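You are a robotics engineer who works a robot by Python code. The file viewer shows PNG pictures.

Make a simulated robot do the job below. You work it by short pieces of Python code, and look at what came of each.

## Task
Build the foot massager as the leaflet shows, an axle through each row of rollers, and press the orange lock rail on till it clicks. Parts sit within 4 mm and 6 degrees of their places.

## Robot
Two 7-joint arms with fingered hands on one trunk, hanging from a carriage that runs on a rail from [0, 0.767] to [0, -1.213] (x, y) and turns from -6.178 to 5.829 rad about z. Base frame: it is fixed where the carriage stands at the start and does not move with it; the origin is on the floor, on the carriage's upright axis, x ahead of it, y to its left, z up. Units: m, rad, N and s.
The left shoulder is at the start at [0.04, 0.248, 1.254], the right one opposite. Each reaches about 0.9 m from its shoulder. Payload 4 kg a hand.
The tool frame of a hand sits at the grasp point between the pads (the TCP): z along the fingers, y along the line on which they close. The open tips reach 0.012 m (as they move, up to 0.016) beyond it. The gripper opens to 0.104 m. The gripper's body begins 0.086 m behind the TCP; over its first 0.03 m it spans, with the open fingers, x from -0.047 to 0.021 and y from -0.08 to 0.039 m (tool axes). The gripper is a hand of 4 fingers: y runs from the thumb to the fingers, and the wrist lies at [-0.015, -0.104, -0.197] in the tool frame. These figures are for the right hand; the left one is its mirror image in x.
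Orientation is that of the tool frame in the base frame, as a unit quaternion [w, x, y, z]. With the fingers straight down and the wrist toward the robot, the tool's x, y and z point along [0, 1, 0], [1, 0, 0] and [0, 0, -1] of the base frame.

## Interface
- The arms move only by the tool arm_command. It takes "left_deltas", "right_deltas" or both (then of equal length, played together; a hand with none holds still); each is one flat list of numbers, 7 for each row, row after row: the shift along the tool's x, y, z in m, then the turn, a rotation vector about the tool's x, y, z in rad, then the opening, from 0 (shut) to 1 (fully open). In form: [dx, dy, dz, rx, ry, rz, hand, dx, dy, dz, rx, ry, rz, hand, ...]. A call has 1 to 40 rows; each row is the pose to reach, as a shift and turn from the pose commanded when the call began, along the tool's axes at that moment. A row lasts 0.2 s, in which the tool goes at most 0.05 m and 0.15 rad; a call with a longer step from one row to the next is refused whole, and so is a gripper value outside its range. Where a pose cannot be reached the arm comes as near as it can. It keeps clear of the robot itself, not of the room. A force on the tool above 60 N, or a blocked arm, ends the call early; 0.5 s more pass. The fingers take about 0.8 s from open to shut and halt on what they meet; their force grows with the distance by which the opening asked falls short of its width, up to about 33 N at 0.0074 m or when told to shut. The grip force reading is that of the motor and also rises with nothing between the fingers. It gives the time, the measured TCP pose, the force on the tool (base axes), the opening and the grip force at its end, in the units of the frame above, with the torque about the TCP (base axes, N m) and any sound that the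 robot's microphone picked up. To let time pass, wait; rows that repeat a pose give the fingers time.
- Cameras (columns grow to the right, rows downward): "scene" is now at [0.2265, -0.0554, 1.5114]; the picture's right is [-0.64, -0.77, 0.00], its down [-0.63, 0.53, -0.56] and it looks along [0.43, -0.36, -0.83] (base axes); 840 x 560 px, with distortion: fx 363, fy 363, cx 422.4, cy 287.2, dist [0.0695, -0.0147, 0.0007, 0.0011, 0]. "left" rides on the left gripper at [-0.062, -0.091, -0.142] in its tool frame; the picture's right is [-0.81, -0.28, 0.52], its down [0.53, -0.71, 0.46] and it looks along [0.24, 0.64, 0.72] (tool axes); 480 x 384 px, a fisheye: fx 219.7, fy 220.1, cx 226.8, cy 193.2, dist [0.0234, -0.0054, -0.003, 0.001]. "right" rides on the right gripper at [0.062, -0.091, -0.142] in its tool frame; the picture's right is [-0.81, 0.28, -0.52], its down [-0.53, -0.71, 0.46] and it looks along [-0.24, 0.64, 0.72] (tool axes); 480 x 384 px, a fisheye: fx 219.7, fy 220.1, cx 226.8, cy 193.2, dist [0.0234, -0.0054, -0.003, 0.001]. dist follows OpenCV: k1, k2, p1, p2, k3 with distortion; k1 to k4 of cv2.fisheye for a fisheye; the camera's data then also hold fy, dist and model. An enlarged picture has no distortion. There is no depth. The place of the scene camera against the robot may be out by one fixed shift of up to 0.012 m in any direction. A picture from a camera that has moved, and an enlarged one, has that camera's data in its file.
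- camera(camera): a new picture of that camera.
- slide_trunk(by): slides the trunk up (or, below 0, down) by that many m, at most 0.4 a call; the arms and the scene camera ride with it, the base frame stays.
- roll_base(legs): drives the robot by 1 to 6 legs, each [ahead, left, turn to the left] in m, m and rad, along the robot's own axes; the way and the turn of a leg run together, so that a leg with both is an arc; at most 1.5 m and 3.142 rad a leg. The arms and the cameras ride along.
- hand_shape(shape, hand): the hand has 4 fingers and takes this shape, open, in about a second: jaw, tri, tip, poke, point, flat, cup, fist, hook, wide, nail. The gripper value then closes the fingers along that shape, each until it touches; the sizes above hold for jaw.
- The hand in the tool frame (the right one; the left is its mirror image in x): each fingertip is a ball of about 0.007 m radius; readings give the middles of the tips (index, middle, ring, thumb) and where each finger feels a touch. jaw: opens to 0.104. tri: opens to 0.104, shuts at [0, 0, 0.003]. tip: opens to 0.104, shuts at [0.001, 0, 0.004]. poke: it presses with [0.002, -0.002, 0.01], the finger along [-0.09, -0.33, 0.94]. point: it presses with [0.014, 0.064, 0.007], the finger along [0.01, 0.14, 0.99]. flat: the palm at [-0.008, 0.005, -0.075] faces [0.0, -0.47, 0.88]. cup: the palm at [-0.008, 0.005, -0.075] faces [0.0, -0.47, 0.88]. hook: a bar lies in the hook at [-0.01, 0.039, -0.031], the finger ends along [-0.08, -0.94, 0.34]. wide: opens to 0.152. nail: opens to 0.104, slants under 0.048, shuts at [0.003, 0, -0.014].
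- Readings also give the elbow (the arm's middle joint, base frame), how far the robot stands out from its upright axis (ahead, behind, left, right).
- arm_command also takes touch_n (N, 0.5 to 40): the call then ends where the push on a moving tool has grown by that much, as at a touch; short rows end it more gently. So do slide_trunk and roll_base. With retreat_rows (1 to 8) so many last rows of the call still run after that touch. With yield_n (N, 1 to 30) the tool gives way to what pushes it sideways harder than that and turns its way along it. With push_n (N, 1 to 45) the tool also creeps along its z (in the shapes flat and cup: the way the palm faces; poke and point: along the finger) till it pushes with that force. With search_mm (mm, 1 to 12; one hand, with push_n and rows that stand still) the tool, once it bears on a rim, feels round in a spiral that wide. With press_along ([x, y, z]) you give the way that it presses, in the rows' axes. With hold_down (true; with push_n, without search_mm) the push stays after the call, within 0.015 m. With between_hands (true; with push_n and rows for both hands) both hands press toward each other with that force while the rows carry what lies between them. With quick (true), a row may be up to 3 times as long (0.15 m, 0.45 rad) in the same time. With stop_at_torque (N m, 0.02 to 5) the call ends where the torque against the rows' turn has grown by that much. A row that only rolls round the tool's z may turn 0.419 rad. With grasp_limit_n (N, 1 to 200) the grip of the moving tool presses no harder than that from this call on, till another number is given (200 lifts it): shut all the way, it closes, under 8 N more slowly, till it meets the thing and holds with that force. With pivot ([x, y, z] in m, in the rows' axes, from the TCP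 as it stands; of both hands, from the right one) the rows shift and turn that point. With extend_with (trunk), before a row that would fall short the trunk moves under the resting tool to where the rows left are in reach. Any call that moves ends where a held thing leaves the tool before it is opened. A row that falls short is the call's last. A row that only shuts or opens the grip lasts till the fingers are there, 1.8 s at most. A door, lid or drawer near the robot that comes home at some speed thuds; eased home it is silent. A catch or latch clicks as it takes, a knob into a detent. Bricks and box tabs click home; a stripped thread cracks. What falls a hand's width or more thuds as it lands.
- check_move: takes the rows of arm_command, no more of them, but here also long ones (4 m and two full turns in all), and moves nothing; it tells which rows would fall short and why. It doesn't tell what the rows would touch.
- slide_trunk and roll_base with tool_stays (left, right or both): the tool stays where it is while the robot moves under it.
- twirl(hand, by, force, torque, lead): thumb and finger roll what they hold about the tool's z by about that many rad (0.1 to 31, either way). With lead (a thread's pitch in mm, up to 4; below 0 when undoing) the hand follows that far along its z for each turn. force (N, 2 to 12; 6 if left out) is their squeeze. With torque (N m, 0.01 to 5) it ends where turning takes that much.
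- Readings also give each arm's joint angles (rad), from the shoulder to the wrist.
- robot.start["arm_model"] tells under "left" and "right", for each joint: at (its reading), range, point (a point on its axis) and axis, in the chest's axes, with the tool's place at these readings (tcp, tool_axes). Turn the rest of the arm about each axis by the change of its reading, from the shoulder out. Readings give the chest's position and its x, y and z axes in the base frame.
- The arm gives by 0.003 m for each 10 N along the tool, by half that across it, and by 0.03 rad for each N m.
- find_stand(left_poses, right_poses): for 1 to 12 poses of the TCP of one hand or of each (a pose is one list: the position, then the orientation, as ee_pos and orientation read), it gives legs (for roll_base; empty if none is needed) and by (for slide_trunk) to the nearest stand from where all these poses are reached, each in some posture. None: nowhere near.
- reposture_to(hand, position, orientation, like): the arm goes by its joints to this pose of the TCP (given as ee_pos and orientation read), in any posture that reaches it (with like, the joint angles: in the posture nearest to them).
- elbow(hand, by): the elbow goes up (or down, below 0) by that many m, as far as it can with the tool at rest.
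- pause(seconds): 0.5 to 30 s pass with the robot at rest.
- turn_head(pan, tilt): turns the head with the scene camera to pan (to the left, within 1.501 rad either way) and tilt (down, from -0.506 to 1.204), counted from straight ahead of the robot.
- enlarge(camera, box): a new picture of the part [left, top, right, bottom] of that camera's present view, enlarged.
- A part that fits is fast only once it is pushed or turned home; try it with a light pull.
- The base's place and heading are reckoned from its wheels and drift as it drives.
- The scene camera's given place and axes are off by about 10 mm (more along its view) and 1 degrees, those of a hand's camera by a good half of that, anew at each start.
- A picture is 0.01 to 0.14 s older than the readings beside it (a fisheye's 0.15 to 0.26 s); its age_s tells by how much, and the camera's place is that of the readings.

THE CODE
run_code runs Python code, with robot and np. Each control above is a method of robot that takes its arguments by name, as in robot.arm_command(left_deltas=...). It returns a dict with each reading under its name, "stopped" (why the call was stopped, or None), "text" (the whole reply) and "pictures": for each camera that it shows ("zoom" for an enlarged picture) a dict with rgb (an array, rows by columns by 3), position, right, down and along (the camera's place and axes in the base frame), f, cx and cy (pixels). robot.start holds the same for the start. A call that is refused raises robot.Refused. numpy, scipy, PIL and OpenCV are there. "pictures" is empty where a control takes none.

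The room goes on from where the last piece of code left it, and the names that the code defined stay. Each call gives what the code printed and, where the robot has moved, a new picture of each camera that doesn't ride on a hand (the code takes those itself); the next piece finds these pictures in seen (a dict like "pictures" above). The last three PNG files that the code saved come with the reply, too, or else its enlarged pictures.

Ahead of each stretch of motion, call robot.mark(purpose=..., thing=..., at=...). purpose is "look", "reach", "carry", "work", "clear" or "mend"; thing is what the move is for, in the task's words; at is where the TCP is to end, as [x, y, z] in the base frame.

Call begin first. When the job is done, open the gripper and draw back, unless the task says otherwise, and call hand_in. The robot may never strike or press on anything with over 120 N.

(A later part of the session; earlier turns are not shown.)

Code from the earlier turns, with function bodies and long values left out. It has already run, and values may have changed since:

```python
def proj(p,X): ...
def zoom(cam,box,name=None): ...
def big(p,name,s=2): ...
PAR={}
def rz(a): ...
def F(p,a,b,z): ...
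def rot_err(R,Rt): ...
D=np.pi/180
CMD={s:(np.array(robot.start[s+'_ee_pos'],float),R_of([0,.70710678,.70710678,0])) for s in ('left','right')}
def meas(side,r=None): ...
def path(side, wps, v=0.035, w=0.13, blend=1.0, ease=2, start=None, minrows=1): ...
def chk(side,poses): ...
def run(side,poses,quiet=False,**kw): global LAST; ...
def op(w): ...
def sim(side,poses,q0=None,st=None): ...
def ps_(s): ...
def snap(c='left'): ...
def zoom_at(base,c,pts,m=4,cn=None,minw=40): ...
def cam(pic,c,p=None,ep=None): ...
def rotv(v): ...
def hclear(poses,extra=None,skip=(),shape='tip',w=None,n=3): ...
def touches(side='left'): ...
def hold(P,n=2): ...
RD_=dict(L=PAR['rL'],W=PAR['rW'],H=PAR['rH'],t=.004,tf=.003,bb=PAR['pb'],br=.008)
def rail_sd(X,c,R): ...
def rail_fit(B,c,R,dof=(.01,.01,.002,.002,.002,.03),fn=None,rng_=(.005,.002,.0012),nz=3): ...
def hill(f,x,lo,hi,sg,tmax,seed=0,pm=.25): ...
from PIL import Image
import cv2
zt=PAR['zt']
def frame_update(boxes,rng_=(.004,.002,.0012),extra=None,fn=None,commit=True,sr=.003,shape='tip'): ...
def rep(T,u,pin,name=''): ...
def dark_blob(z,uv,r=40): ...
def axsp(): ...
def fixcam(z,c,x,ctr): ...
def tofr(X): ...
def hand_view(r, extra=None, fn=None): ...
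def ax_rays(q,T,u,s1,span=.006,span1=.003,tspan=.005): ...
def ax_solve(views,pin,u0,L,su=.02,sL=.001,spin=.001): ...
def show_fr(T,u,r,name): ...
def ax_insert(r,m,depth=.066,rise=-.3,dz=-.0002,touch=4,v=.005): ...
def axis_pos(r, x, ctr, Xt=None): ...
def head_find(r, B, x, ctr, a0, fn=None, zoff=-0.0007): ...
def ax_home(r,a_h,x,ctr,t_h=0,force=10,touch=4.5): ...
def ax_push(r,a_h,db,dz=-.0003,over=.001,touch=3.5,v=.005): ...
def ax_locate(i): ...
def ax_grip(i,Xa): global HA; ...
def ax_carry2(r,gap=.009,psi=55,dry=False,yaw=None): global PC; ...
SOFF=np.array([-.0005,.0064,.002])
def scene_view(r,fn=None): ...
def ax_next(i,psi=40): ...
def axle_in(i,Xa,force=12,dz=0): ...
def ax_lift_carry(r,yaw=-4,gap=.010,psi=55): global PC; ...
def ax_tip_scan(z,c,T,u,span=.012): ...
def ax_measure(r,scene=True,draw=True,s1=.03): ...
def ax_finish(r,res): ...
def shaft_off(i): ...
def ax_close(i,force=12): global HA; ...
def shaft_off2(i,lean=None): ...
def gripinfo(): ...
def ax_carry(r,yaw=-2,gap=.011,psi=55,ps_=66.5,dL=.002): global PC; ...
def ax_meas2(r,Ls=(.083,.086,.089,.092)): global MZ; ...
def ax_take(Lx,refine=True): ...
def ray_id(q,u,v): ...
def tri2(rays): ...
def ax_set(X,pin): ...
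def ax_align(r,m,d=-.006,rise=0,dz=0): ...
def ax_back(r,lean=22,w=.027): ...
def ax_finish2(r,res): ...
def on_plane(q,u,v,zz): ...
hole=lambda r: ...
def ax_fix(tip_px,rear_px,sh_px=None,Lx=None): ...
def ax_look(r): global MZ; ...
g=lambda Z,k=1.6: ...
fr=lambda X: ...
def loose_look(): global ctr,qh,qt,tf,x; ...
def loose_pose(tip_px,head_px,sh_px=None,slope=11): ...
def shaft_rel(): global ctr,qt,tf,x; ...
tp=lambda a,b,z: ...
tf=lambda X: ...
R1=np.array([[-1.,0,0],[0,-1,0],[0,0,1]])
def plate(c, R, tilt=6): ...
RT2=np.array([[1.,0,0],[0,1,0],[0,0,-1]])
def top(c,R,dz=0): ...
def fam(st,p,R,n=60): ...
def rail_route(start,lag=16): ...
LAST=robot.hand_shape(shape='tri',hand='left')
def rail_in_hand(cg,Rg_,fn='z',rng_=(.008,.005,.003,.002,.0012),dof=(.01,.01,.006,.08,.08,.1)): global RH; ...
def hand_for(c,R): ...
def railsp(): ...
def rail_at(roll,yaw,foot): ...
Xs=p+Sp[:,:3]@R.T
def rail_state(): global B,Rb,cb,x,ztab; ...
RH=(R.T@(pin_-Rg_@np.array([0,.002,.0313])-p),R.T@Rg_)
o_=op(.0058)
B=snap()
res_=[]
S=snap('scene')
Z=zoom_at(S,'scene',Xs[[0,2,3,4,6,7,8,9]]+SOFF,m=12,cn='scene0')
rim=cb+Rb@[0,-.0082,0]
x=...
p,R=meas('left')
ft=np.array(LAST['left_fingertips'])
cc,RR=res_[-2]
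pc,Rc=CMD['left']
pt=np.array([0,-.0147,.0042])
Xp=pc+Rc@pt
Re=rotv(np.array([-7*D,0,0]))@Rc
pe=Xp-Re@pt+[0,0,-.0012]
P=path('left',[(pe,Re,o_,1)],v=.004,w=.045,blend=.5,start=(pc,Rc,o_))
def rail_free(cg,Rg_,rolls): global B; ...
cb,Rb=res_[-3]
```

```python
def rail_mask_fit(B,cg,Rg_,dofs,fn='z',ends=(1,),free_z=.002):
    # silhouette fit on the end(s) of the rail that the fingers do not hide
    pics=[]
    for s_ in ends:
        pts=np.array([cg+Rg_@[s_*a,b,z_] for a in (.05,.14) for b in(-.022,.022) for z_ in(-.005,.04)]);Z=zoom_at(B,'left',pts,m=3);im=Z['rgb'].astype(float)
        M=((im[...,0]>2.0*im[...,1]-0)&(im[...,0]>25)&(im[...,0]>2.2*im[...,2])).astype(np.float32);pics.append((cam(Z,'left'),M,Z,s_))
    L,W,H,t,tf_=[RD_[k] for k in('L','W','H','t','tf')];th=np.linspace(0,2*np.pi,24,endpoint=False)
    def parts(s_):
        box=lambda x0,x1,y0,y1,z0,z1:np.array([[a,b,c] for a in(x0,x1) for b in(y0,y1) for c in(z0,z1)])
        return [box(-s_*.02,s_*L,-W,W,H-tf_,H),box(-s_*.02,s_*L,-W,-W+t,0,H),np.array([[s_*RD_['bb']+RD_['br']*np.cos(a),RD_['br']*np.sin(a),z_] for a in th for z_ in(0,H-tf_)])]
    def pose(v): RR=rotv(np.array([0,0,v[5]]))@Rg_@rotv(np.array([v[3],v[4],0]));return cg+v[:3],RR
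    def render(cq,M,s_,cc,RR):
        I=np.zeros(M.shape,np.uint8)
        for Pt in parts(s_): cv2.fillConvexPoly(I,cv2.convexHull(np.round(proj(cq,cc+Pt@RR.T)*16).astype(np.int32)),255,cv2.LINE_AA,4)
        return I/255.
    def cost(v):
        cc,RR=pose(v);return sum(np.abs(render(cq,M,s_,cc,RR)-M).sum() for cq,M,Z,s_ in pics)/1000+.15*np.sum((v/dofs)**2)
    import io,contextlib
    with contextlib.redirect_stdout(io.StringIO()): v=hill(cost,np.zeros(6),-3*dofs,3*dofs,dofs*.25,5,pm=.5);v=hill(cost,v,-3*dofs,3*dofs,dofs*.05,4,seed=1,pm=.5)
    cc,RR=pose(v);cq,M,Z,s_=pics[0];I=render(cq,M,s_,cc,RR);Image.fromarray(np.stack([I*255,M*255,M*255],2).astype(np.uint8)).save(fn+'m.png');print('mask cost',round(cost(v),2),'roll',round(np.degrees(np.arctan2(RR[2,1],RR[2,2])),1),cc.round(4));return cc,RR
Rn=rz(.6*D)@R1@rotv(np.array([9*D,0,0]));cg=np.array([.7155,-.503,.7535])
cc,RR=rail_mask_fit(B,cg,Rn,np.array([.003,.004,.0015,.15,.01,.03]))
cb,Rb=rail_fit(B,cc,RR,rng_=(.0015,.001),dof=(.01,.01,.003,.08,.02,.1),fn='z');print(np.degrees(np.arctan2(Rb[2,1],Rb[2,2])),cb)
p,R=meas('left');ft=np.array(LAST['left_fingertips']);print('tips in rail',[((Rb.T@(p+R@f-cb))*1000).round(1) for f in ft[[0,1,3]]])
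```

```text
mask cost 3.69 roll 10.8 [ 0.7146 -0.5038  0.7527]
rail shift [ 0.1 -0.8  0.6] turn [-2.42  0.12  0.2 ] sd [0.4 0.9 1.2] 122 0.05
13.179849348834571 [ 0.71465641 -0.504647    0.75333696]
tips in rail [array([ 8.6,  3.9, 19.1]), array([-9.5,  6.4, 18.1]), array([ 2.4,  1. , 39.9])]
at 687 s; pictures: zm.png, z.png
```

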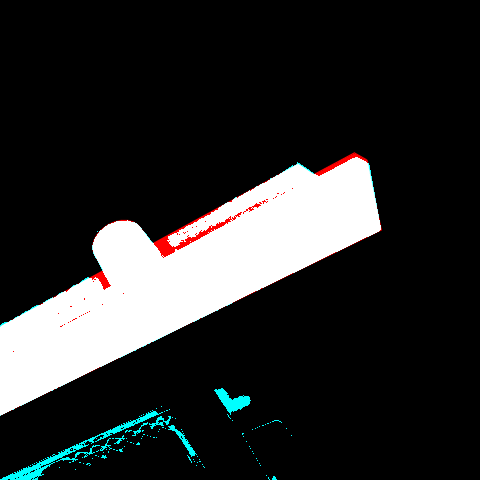

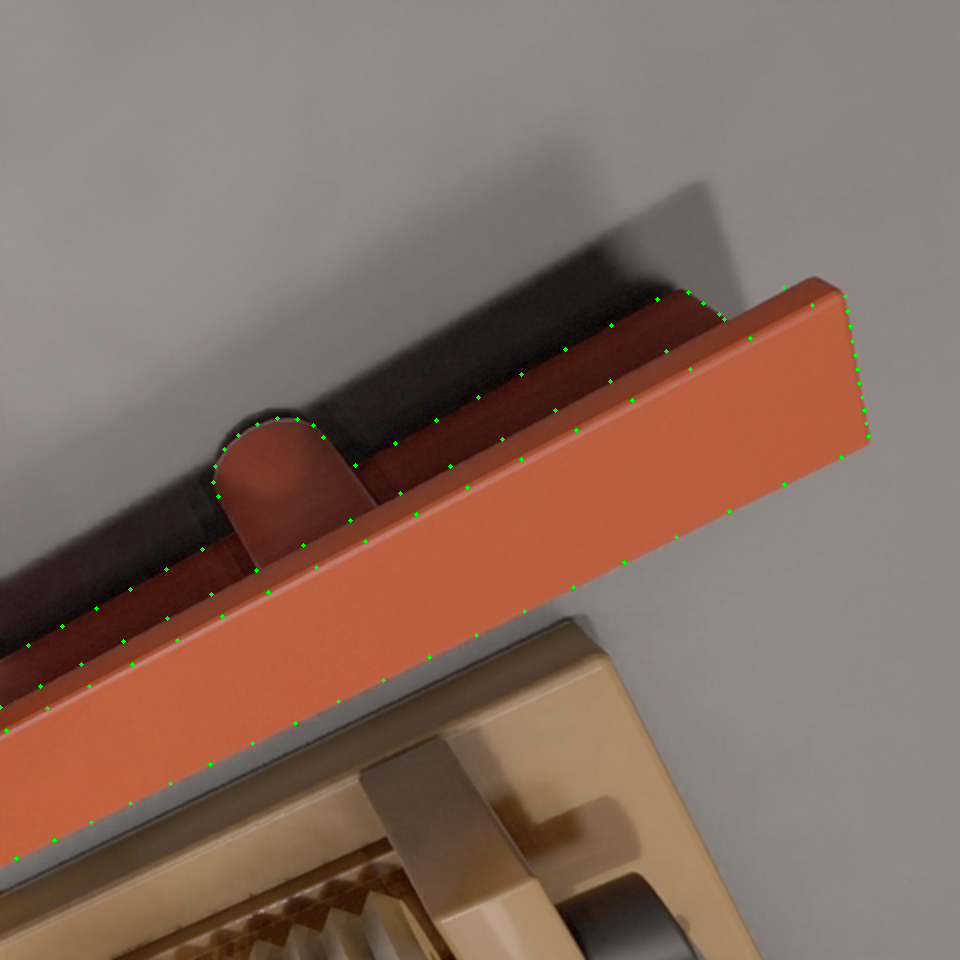

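```python
pc,Rc=CMD['left']
P=[(pc+np.array([0,-.008,-.001])*k/4,Rc,o_) for k in (1,2,3,4)]
ok=run('left',hold(P,3));print(LAST['left_fingertips'],LAST.get('left_mean force'),LAST['left_torque'])
def rail_loose(cg,roll,fn='z'):
    global B
    B=snap();Rn=rz(.6*D)@R1@rotv(np.array([roll*D,0,0]));cc,RR=rail_mask_fit(B,cg,Rn,np.array([.003,.004,.0015,.15,.01,.03]))
    cb,Rb=rail_fit(B,cc,RR,rng_=(.0015,.001),dof=(.01,.01,.003,.08,.02,.1),fn=fn);print('roll',np.degrees(np.arctan2(Rb[2,1],Rb[2,2])).round(1),cb.round(4))
    p,R=meas('left');ft=np.array(LAST['left_fingertips']);print('tips in rail',[((Rb.T@(p+R@f-cb))*1000).round(1) for f in ft[[0,1,3]]]);return cb,Rb
cb,Rb=rail_loose(cb+[0,-.001,-.001],3)
```

```text
t688.5 stop=None pos=[ 0.7133 -0.5134  0.7813] err=[-1.1 -2.2  0.5] rerr=[0.5 0.  0.2] F=[-0.4, 0.6, 1.2] w=0.0035 g=0.0 q=[1.569, 0.586, 2.103, 1.602, 1.121, 0.756, 1.269] el=[0.4583, -0.7961, 1.1426] chest=[-0.0002, -0.5166, 1.1587]
    ['left_touch: [-, -, -, [-0.0011, -0.0078, 0.0065]]', "left joints allow a turn about the tool's z of: [5.934, -1.047]"]
[[-0.0078, 0.0103, 0.0045], [0.0087, 0.009, 0.0044], [0.0253, -0.0076, -0.0576], [-0.0003, -0.0136, 0.0036]] [-0.32, 0.21, 0.51] [-0.01, -0.04, 0.03]
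mask cost 3.24 roll 2.7 [ 0.7154 -0.5054  0.7509]
rail shift [ 0.7 -1.1  1.9] turn [-0.03  0.33  0.48] sd [0.6 1.  1.4] 120 0.07
roll 2.7 [ 0.7161 -0.5064  0.7528]
tips in rail [array([ 9.8,  8.4, 16.3]), array([-6.5,  8. , 18.9]), array([ 4.3, -0.6, 39. ])]
at 688 s; pictures: scene, zm.png, z.png
```

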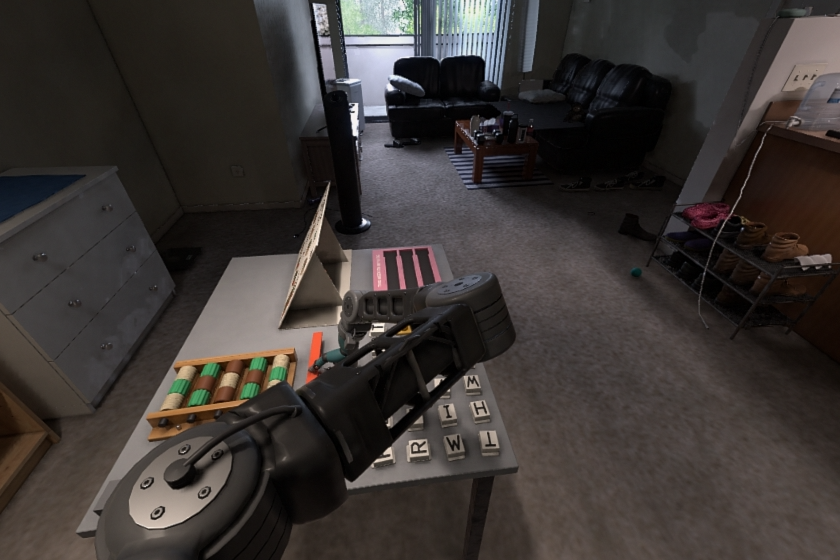

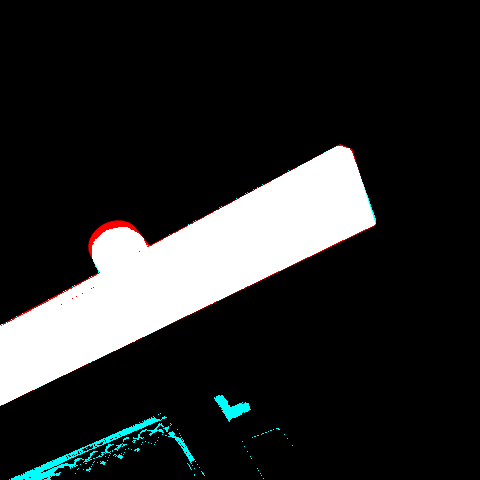

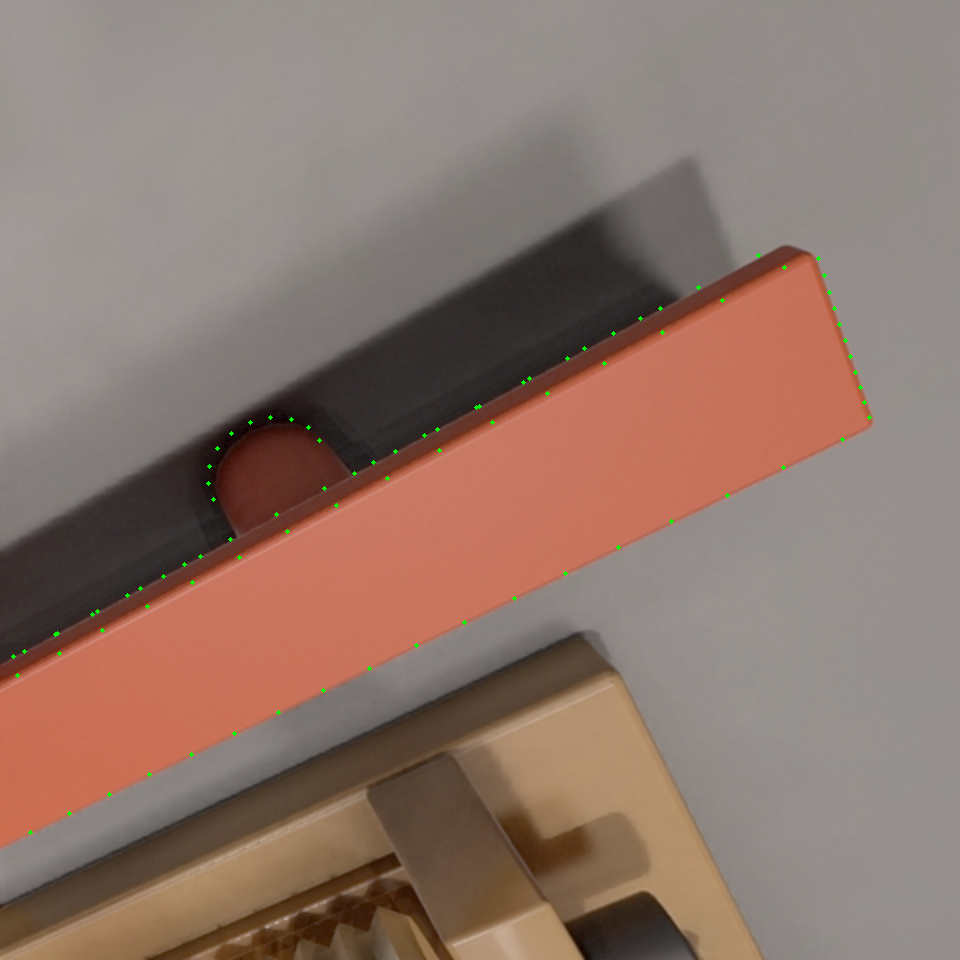

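```python
c1=np.array([.7158,-.5058,zt]);R1s=rz(.9*D)@R1;RAILP=(c1,R1s)
FING=np.array([0,.019,.0042])   # middle of the two fingertip centres in the tool when they hold the rail's width
def top2(c,R,zf=.031,tilt=3.5):
    Rt=R@rotv(np.array([tilt*D,0,0]))@RT2;return c+R@np.array([0,.019,zf])-Rt@FING,Rt
p2,Rg2=top2(c1,R1s);print(Rg2.round(3),'thumb in rail',R1s.T@(p2+Rg2@np.array([0,-.019,.0027])-c1))
p,R=meas('left');pc,Rc=CMD['left'];e=pc-p;wT=.044
wps=[(pc+[0,-.003,.002],Rc,op(.009),.25),(pc+[0,-.021,.004],Rc,op(.010),.4),(pc+[0,-.024,.022],rotv(np.array([-12*D,0,0]))@Rc,op(.02),.7),(pc+[0,-.012,.040],rotv(np.array([-38*D,0,0]))@Rc,op(.036)),(p2+[0,0,.030],Rg2,op(wT)),(p2+[0,0,.022],Rg2,op(wT),.4)]
P=path('left',wps,v=.02,w=.11,blend=.6,start=(pc,Rc,o_));s=sim('left',P);t=chk('left',P+[(p2,Rg2,op(wT))]).split('\n')[0];print(len(P),ps_(s),t)
def tipclear(P):
    out=[]
    for p_,R_,o in P:
        h=o*.052;S=np.array([[-.009,h+.0065,.0042,.007],[.009,h+.0065,.0042,.007],[0,-h-.0095,.003,.007],[-.009,h+.019,-.007,.0085],[.009,h+.019,-.007,.0085],[.007,.6*h+.035,-.029,.009],[0,-h-.017,-.012,.009]])
        X=p_-e*0+S[:,:3]@R_.T;out.append((round(float((rail_sd(X,c1,R1s)-S[:,3]).min()*1000),1),round(float((X[:,2]-S[:,3]-zt).min()*1000),1)))
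    return out
print(tipclear([(p_-e,R_,o) for p_,R_,o in P[:6]]+P[6:]));print(hclear(P,shape='tri',skip=('rail',),n=4))
```

```text
[[ 1.     0.016  0.001]
 [ 0.016 -0.998 -0.061]
 [ 0.     0.061 -0.998]] thumb in rail [ 5.70824247e-17 -1.90206951e-02  3.01773577e-02]
17 {'e': np.float64(0.0001), 'm': 0.47, 'c': 0.13, 'q': array([2.41, 1.2 , 1.57, 1.53, 1.51, 1.46, 0.41]), 'el': array([ 0.56, -0.6 ,  1.23]), 'dq': 0.11} every row is in reach
[(0.9, 3.8), (2.2, 4.8), (5.2, 5.6), (10.1, 9.9), (15.3, 16.2), (18.3, 22.6), (18.2, 28.1), (19.6, 33.8), (21.7, 39.5), (24.6, 44.5), (27.0, 48.4), (26.6, 49.6), (26.1, 50.7), (25.7, 52.1), (25.5, 53.5), (22.3, 48.3), (19.1, 44.1)]
[(9, 'table', 0, 2), (24, 'letters', 2, 3), (31, 'r52', 16, 4), (34, 'r53', 16, 4)]
at 688 s; pictures: scene
```

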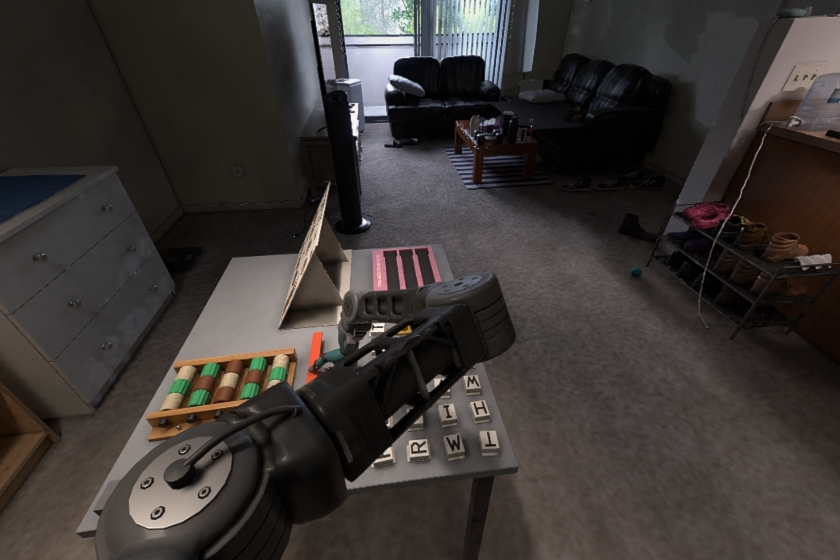

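```python
robot.mark(purpose='reach',thing='orange lock rail',at=p2.tolist())
ok=run('left',hold([(pc+[0,-.0005,.0012],Rc,op(.0092))]+P,1))
B=snap();big(B,'l');ca,Ra=rail_fit(B,c1,R1s,fn='z',rng_=(.006,.004,.002,.0012),dof=(.01,.01,.004,.01,.004,.03));ca,Ra=rail_fit(B,ca,Ra,fn='z',dof=(.01,.01,.004,.01,.004,.03));print(ca,ca-c1)
x=frame_update([[170,250,460,384],[330,250,460,384]],rng_=(.005,.003,.002,.0012),shape='tri',commit=False)
p,R=meas('left');ft=np.array(LAST['left_fingertips']);print([((Ra.T@(p+R@f-ca))*1000).round(1) for f in ft[[0,1,3]]])
```

```text
t692.5 stop=None pos=[ 0.7156 -0.5078  0.8051] err=[-0.2 -2.2 -1.7] rerr=[ 0.6 -0.1  0. ] F=[0.4, -0.1, 0.5] w=0.0432 g=0.2 q=[2.382, 1.187, 1.59, 1.538, 1.518, 1.449, 0.412] el=[0.5642, -0.6042, 1.2247] chest=[-0.0003, -0.5166, 1.1586]
    ["left joints allow a turn about the tool's z of: [6.283, -4.014]"]
rail shift [-0.9  1.8 -2.3] turn [ 0.17 -0.04  0.56] sd [0.4 0.3 0.7] 130 0.07
rail shift [-0.1 -0.  -0.1] turn [ 0.12 -0.04  0.02] sd [0.4 0.3 0.7] 135 0.06
[ 0.7147893  -0.50397075  0.74837834] [-0.0010107   0.00182925 -0.00242644]
shift [ 0.6 -0.8 -0.9] turn [0.02 0.04 0.25] sd [0.2 0.2 0.4] 193 pts, med 0.07
[array([ 8.1, 32.5, 53.8]), array([-9.6, 33. , 54.4]), array([ -0.8, -26.6,  52.4])]
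at 693 s; pictures: scene, l.png, z.png
```

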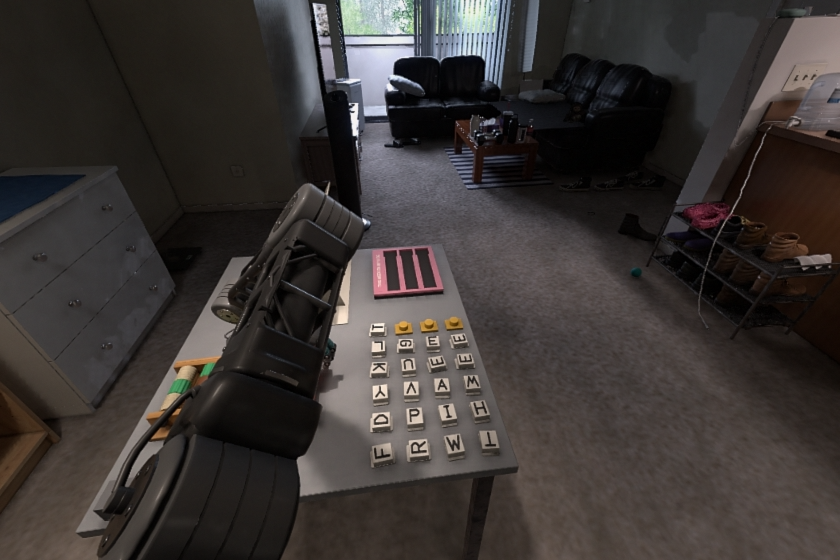

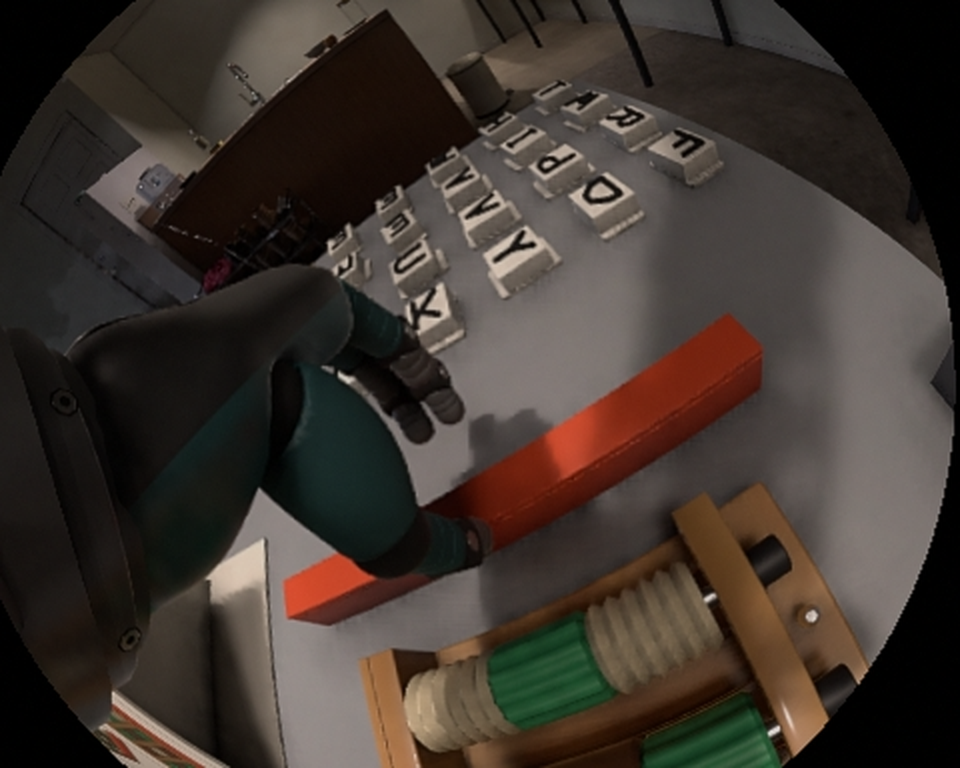

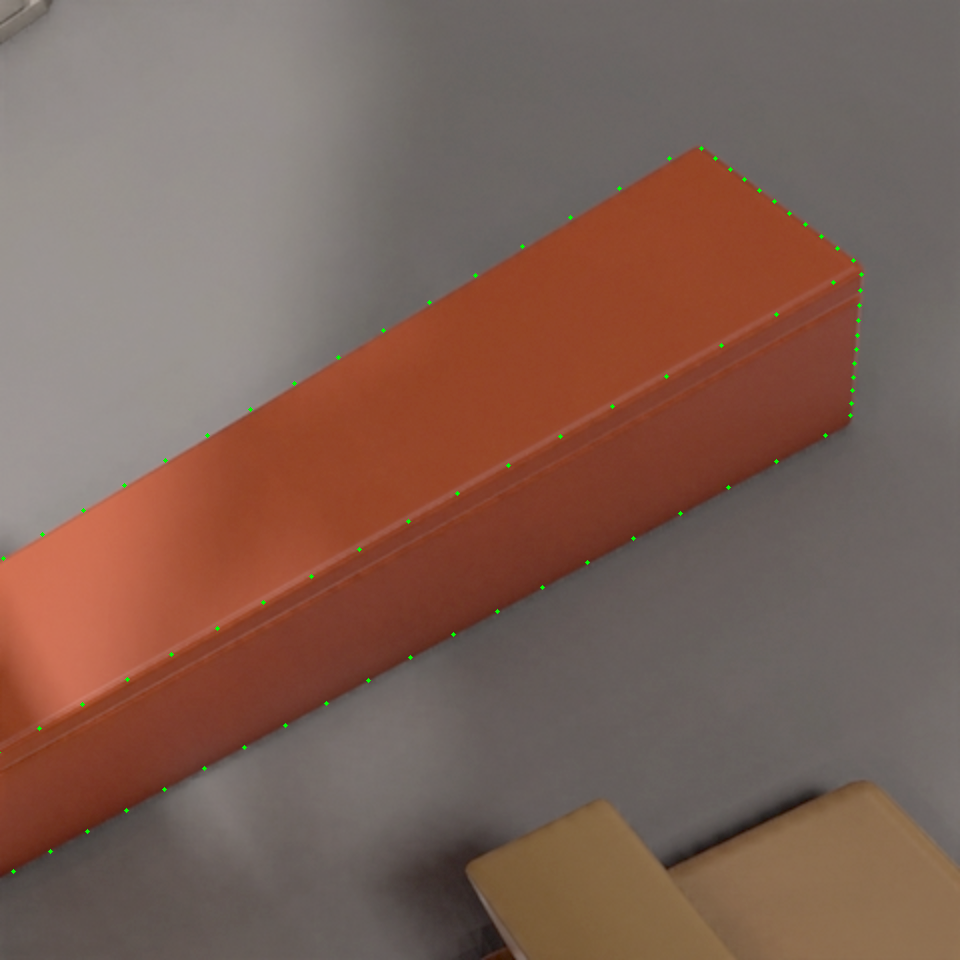

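```python
pc,Rc=CMD['left'];d=Ra@np.array([.0005,-.002,-.0217]);wT2=.036
ok=run('left',hold(path('left',[(pc+d*[1,1,.5],Rc,op(.042)),(pc+d,Rc,op(wT2),.6)],v=.006,blend=.5),2),touch_n=3)
def rail_rel(ca,Ra):
    B=snap();ca,Ra=rail_fit(B,ca,Ra,fn='z',rng_=(.004,.002,.0012),dof=(.01,.01,.004,.01,.004,.03))
    x=frame_update([[170,250,460,384],[330,250,460,384]],rng_=(.005,.003,.002,.0012),shape='tri',commit=False)
    p,R=meas('left');ft=np.array(LAST['left_fingertips']);print('rail z',round((ca[2]-zt)*1000,1),[((Ra.T@(p+R@f-ca))*1000).round(1) for f in ft[[0,1,3]]],'ft',(ft[[0,1,3]]*1000).round(1).tolist());return ca,Ra,x
ca,Ra,x=rail_rel(ca,Ra);B=snap();Z=zoom('left',[180,170,290,290]);Image.fromarray(g(Z,1.8)).resize((900,900),Image.LANCZOS).save('z2.png')
```

```text
t694.3 stop=None pos=[ 0.7141 -0.5046  0.7847] err=[-1.2 -1.1 -0.4] rerr=[ 0.6 -0.1  0. ] F=[0.3, -0.6, 0.1] w=0.0369 g=0.1 q=[2.388, 1.232, 1.62, 1.508, 1.515, 1.414, 0.398] el=[0.5659, -0.5946, 1.217] chest=[-0.0002, -0.5166, 1.1586]
    ["left joints allow a turn about the tool's z of: [6.283, -4.014]"]
rail shift [-0.8 -1.   2.6] turn [ 0.14 -0.01  0.06] sd [0.7 0.7 1.2] 115 0.06
shift [ 0.4 -1.5  1.8] turn [-0.02  0.04  0.25] sd [0.2 0.2 0.5] 146 pts, med 0.08
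rail z 0.2 [array([ 8.5, 23.6, 31.1]), array([-9.3, 25. , 31.4]), array([ -0.4, -26.5,  28.7])] ft [[-8.4, 24.1, 4.0], [9.4, 25.4, 3.8], [0.0, -26.1, 3.5]]
at 694 s; pictures: scene, z.png, z2.png
```

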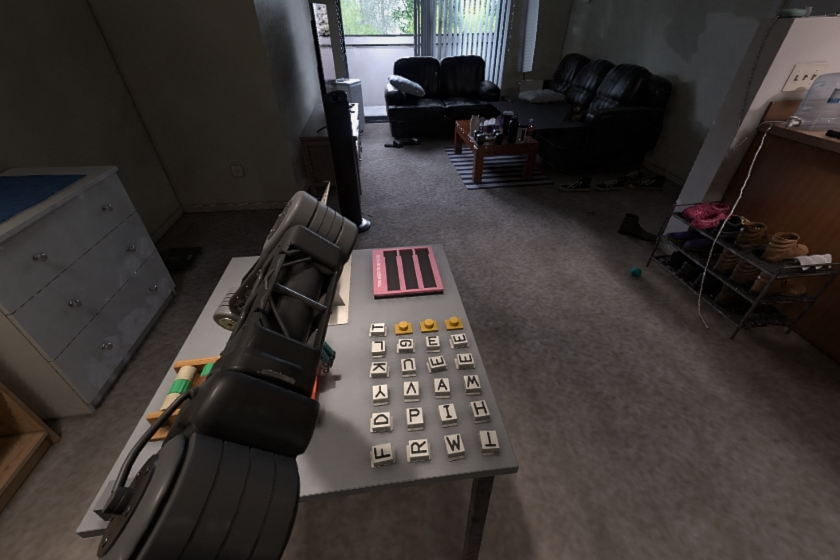

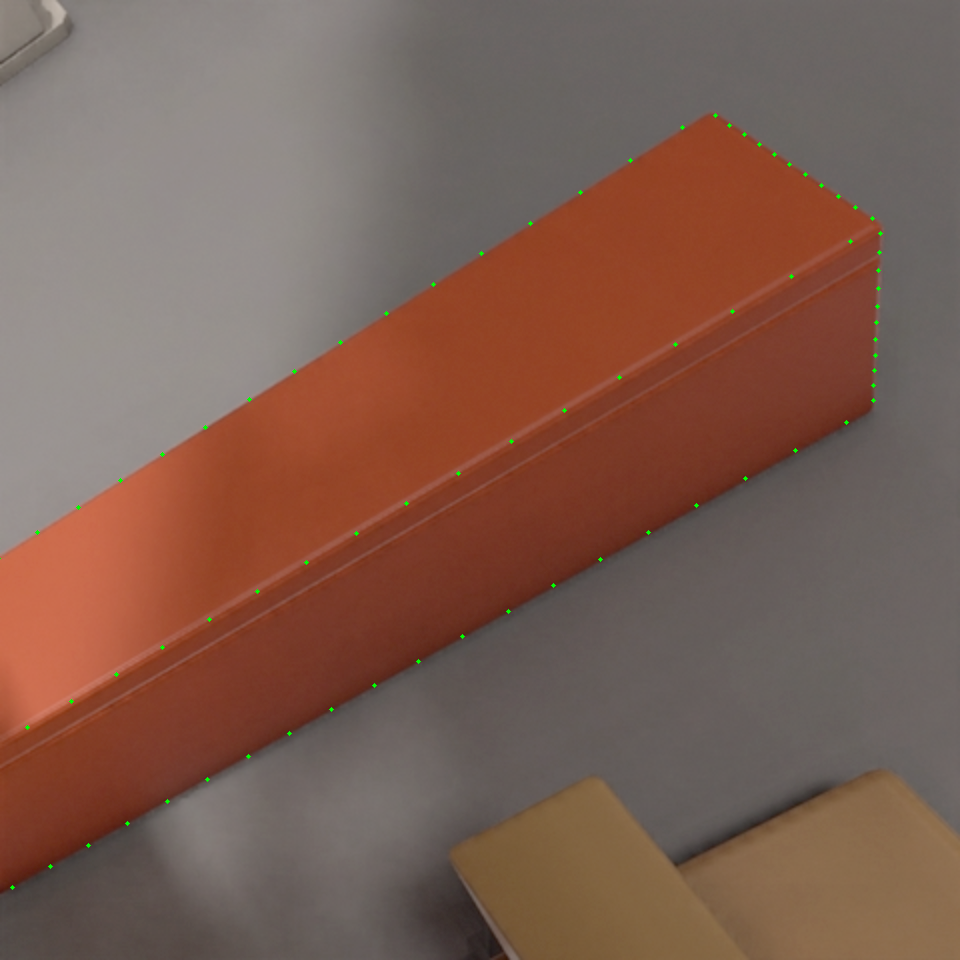

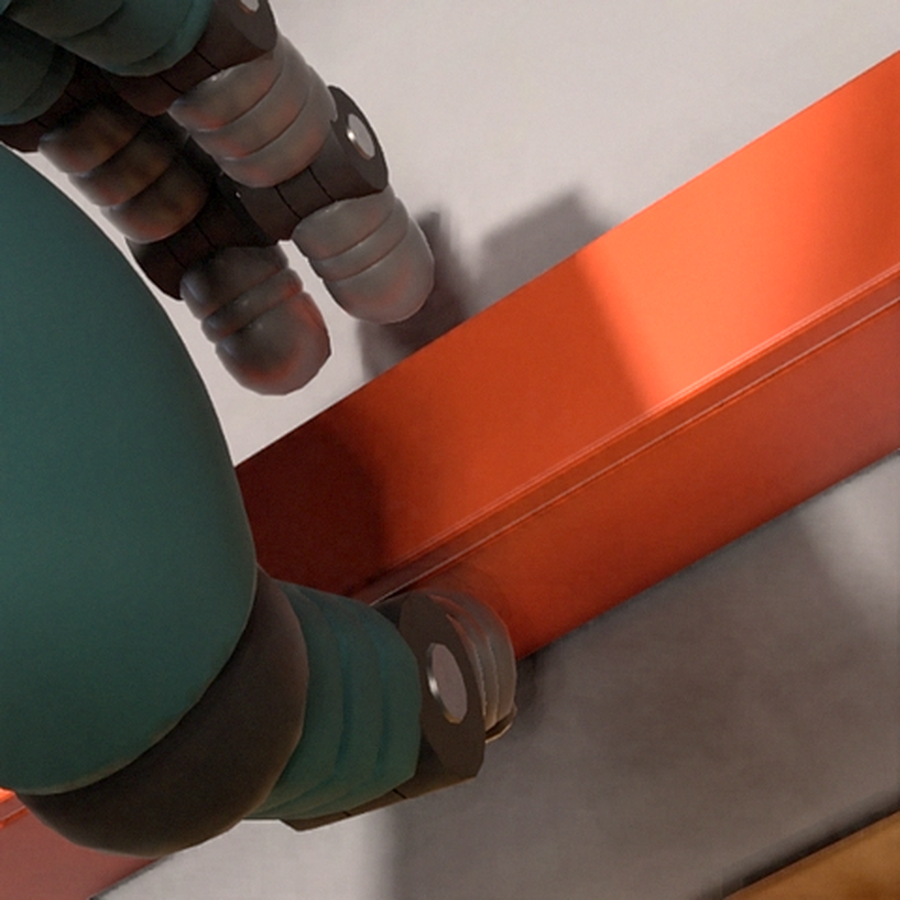

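```python
pc,Rc=CMD['left'];run('left',[(pc,Rc,0.)]*2,grasp_limit_n=7.5);print(LAST['left_fingertips']);RAILP=None
cb,Rb,B=rail_in_hand(ca,Ra@rotv(np.array([2*D,0,0])),rng_=(.004,.002,.0012));print(RH[0]*1000,RH[1].round(3));p,R=meas('left');print('touch in rail',[((Rb.T@(p+R@t_-cb))*1000).round(1) for t_ in touches()])
Z=zoom('left',[180,170,290,290]);Image.fromarray(g(Z,1.8)).resize((900,900),Image.LANCZOS).save('z2.png')
```

```text
t696.0 stop=None pos=[ 0.7141 -0.5047  0.7847] err=[-1.2 -1.2 -0.4] rerr=[ 0.6 -0.1  0. ] F=[-0.4, -0.7, 0.4] w=0.0207 g=7.9 q=[2.388, 1.232, 1.62, 1.508, 1.515, 1.414, 0.398] el=[0.5659, -0.5946, 1.217] chest=[-0.0003, -0.5166, 1.1586]
    ['left_touch: [[-0.0087, 0.0098, 0.0039], [0.0089, 0.0104, 0.0045], -, [0.0005, -0.0135, 0.0031]]', "left joints allow a turn about the tool's z of: [6.283, -4.014]"]
[[-0.0087, 0.0151, 0.0042], [0.0085, 0.0154, 0.0039], [0.0255, -0.0067, -0.0624], [0.0, -0.0198, 0.0022]]
rail shift [-0.1  0.4  0.6] turn [ 1.76 -0.38  0.38] sd [0.8 0.9 1.8] 112 0.05
rail shift [0.  0.1 0.1] turn [ 0.01 -0.04  0.02] sd [0.8 1.  1.8] 112 0.06
tips in rail [array([ 8.5, 15.2, 29.7]), array([-8.7, 15.8, 29.9]), array([ -0.8, -19.6,  29.8])]
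rail [ 0.714  -0.5045  0.7517] yaw 1.93 pitch -0.57 roll from upright -0.2
[-0.19616746 -1.83967934 32.95625177] [[-1.     0.018 -0.008]
 [ 0.017  0.998  0.053]
 [ 0.009  0.053 -0.999]]
touch in rail [array([ 8.4,  9.9, 29.7]), array([-9.1, 10.9, 29. ]), array([ -1.2, -13.2,  29.2])]
at 696 s; pictures: scene, z.png, z2.png
```

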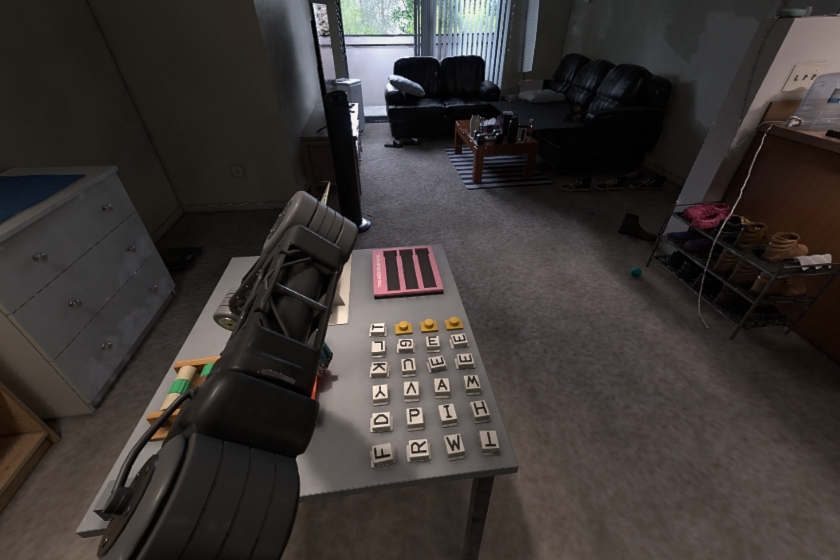

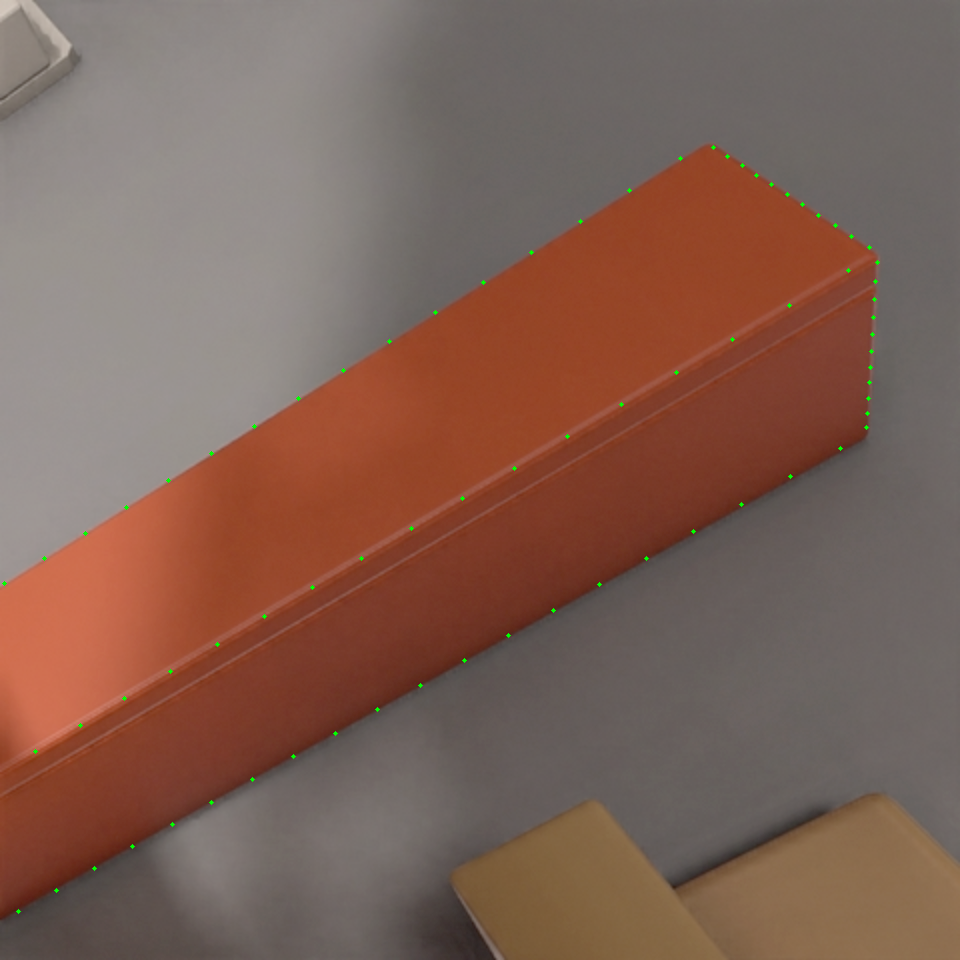

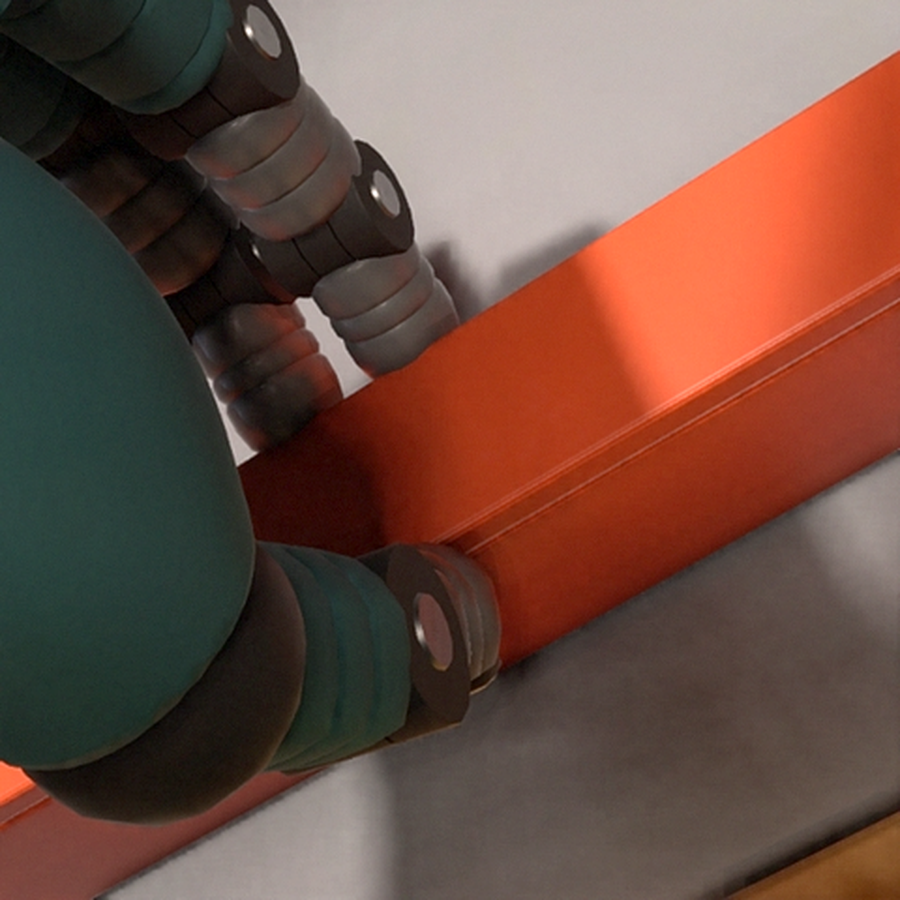

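```python
B=snap();xs=[frame_update(bx,rng_=(.004,.002,.0012),shape='tri',commit=False,extra=railsp()) for bx in ([[170,250,460,384],[330,250,460,384]],[[170,300,330,384],[320,240,460,384]])]
x=np.mean(xs,0);ztab=zt+x[2];cf,Rf=rail_fit(B,cb,Rb,dof=(.01,.01,.006,.08,.08,.1));o=np.array(cam(B,'left')['position'])
Rn=rz(np.arctan2(-Rf[1,0],-Rf[0,0]))@R1;cn=cf+(cf+[0,0,.02]-o)*(ztab-cf[2])/(cf[2]+.02-o[2])
cz,Rzf=rail_fit(B,cn,Rn,dof=(.01,.01,.0001,.001,.001,.1),fn='z');print('free',cf,'fixed',cz,'diff',(cz-cf)*1000,(rot_err(Rf,Rzf)/D).round(2))
p,R=meas('left');RB=(R.T@(cz-cf),Rf.T@Rzf);RH=(R.T@(cz-p),R.T@Rzf);ft=np.array(LAST['left_fingertips']);print('tips in rail',[((Rzf.T@(p+R@f-cz))*1000).round(1) for f in ft[[0,1,3]]])
R2=rz(PAR['fyaw']-90*D);print(R2.round(3));c2=lambda h:F(PAR,-.0868,0,PAR['Hb']+h)
pc,Rc=CMD['left'];e=(pc-p)*.5;pe,Re=hand_for(c2(.037),R2)
wps=[(pc+[0,0,.02],Rc,None,.4),(pc+[0,.002,.058],Rc,None,.8),((pc+pe)/2+[0,0,.045],rz(np.pi/4)@Rc),(pe+e+[0,0,.025],Re),(pe+e,Re,None,.4)]
P=path('left',wps,v=.025,w=.11,blend=.8);s=sim('left',P);t=chk('left',P+[(pe-[0,0,.028],Re,0)]).split('\n')[0];print(len(P),ps_(s),t)
print(hclear(P[3:],shape='tri',w=.024,extra=railsp(),n=6))
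```

```text
shift [ 0.5 -1.4  1.8] turn [-0.02  0.04  0.24] sd [0.2 0.2 0.5] 145 pts, med 0.07
shift [ 0.4 -1.5  1.6] turn [-0.01  0.02  0.27] sd [0.3 0.3 0.6] 89 pts, med 0.08
rail shift [ 0. -0. -0.] turn [ 0.01  0.01 -0.02] sd [0.8 1.  1.8] 112 0.05
rail shift [ 1.1 -0.  -0. ] turn [-0.   -0.   -0.28] sd [0.3 0.2 0.1] 115 0.07
free [ 0.71395769 -0.5045362   0.7516789 ] fixed [ 0.71473069 -0.50403007  0.75250661] diff [0.77299922 0.50612613 0.82770925] [-0.21  0.55 -0.28]
tips in rail [array([ 9.5, 15.8, 28.7]), array([-7.7, 16.3, 29.1]), array([  0.4, -19. ,  29. ])]
[[ 0.025  1.     0.   ]
 [-1.     0.025  0.   ]
 [ 0.     0.     1.   ]]
22 {'e': np.float64(0.0002), 'm': 0.34, 'c': 0.149, 'q': array([2.47, 1.21, 1.28, 2.15, 2.33, 1.27, 0.94]), 'el': array([ 0.56, -0.59,  1.23]), 'dq': 0.06} every row is in reach
[(8, 'nearwall', 18, 90), (17, 'r53', 4, 39), (19, 'farwall', 2, 35), (19, 'r52', 5, 47), (20, 'r43', 6, 35), (20, 'r51', 5, 51)]
at 696 s; pictures: scene, z.png
```

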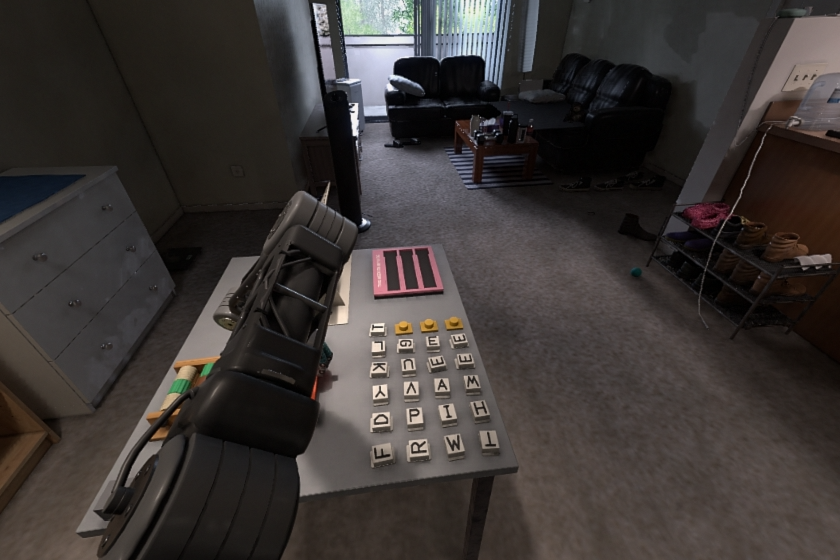

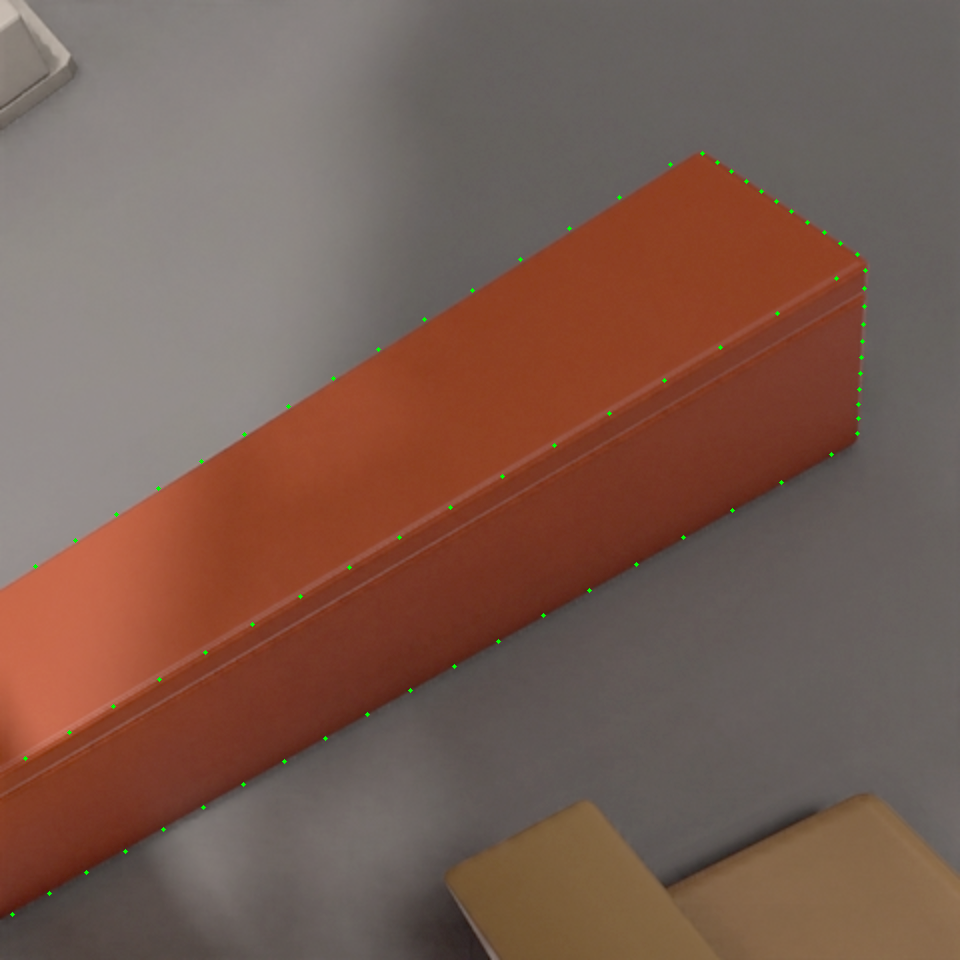

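```python
robot.mark(purpose='carry',thing='orange lock rail',at=hand_for(c2(.0095),R2)[0].tolist())
def rail_held(fn='z',rng_=(.004,.002,.0012)):
    global RH
    p,R=meas('left');B=snap();dof=(.01,.01,.006,.08,.08,.1);cg=p+R@(RH[0]-RB[0]);Rg_=R@RH[1]@RB[1].T
    cc,RR=rail_fit(B,cg,Rg_,fn=fn,rng_=rng_,dof=dof);cc,RR=rail_fit(B,cc,RR,fn=fn,dof=dof);cc=cc+R@RB[0];RR=RR@RB[1];old=RH;RH=(R.T@(cc-p),R.T@RR)
    print('moved in hand',((RH[0]-old[0])*1000).round(1),(rot_err(old[1],RH[1])/D).round(1));return cc,RR,B
ok=run('left',path('left',[(pc+[0,0,.022],Rc)],v=.008,blend=.5),grasp_limit_n=8);print(LAST['left_fingertips'])
cb,Rb,B=rail_held();roll=np.degrees(np.arctan2(Rb[2,1],Rb[2,2]));print('roll',roll,'pitch',np.degrees(np.arcsin(Rb[2,0])))
if ok and len(touches())==3 and abs(roll)<5:
    pc,Rc=CMD['left'];pe,Re=hand_for(c2(.037),R2)
    wps=[(pc+[0,.002,.036],Rc,None,.8),((pc+pe)/2+[0,0,.035],rz(np.pi/4)@Rc),(pe+e+[0,0,.025],Re),(pe+e,Re,None,.4)]
    P=path('left',wps,v=.025,w=.11,blend=.8);c_=hclear(P[2:],shape='tri',w=.024,extra=railsp(),n=3);print(len(P),c_)
    if c_[0][0]>5: ok=run('left',hold(P,2));print(LAST['left_fingertips']);B=snap();big(B,'l')
```

```text
t697.3 stop=None pos=[ 0.7147 -0.5062  0.8077] err=[-0.6 -2.7  0.6] rerr=[ 0.6 -0.1  0. ] F=[0.2, -0.6, -0.6] w=0.0185 g=8.2 q=[2.382, 1.185, 1.585, 1.541, 1.52, 1.452, 0.41] el=[0.5628, -0.6052, 1.2273] chest=[-0.0003, -0.5165, 1.1586]
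    ['left_touch: [[-0.0088, 0.0088, 0.0043], [0.0098, 0.0086, 0.0047], -, [0.0, -0.0145, 0.0024]]', "left joints allow a turn about the tool's z of: [6.283, -4.014]"]
[[-0.0087, 0.0151, 0.0042], [0.0085, 0.0154, 0.0039], [0.0244, -0.0048, -0.0651], [0.0001, -0.0198, 0.0028]]
rail shift [ 0.2 -0.4 -1.4] turn [-1.64  1.13 -0.47] sd [0.8 1.  1.9] 115 0.06
rail shift [ 0.  -0.1 -0.2] turn [-0.04  0.18 -0.07] sd [0.7 1.  1.8] 117 0.05
moved in hand [0.2 0.4 1.6] [-1.7 -1.4  0.5]
roll 1.653543911089921 pitch 1.3519492268216797
20 [(8, 'nearwall', 17, 84), (15, 'r53', 3, 87), (16, 'farwall', 1, 35)]
t702.0 stop=None pos=[ 0.6193 -0.324   0.835 ] err=[-0.4 -1.3  1.4] rerr=[ 0.2 -0.2  0.2] F=[-0.6, -0.8, -0.2] w=0.0185 g=8.2 q=[2.466, 1.175, 1.29, 2.166, 2.325, 1.206, 0.941] el=[0.5606, -0.5943, 1.2399] chest=[-0.0003, -0.5166, 1.1586]
    ['left_touch: [[-0.0091, 0.0098, 0.0042], [0.0093, 0.0104, 0.0038], -, [-0.0011, -0.0136, 0.003]]', "left joints allow a turn about the tool's z of: [6.283, -2.269]"]
[[-0.0087, 0.0151, 0.0042], [0.0085, 0.0154, 0.0039], [0.0251, -0.0039, -0.064], [0.0001, -0.0198, 0.0028]]
at 702 s; pictures: scene, z.png, l.png
```

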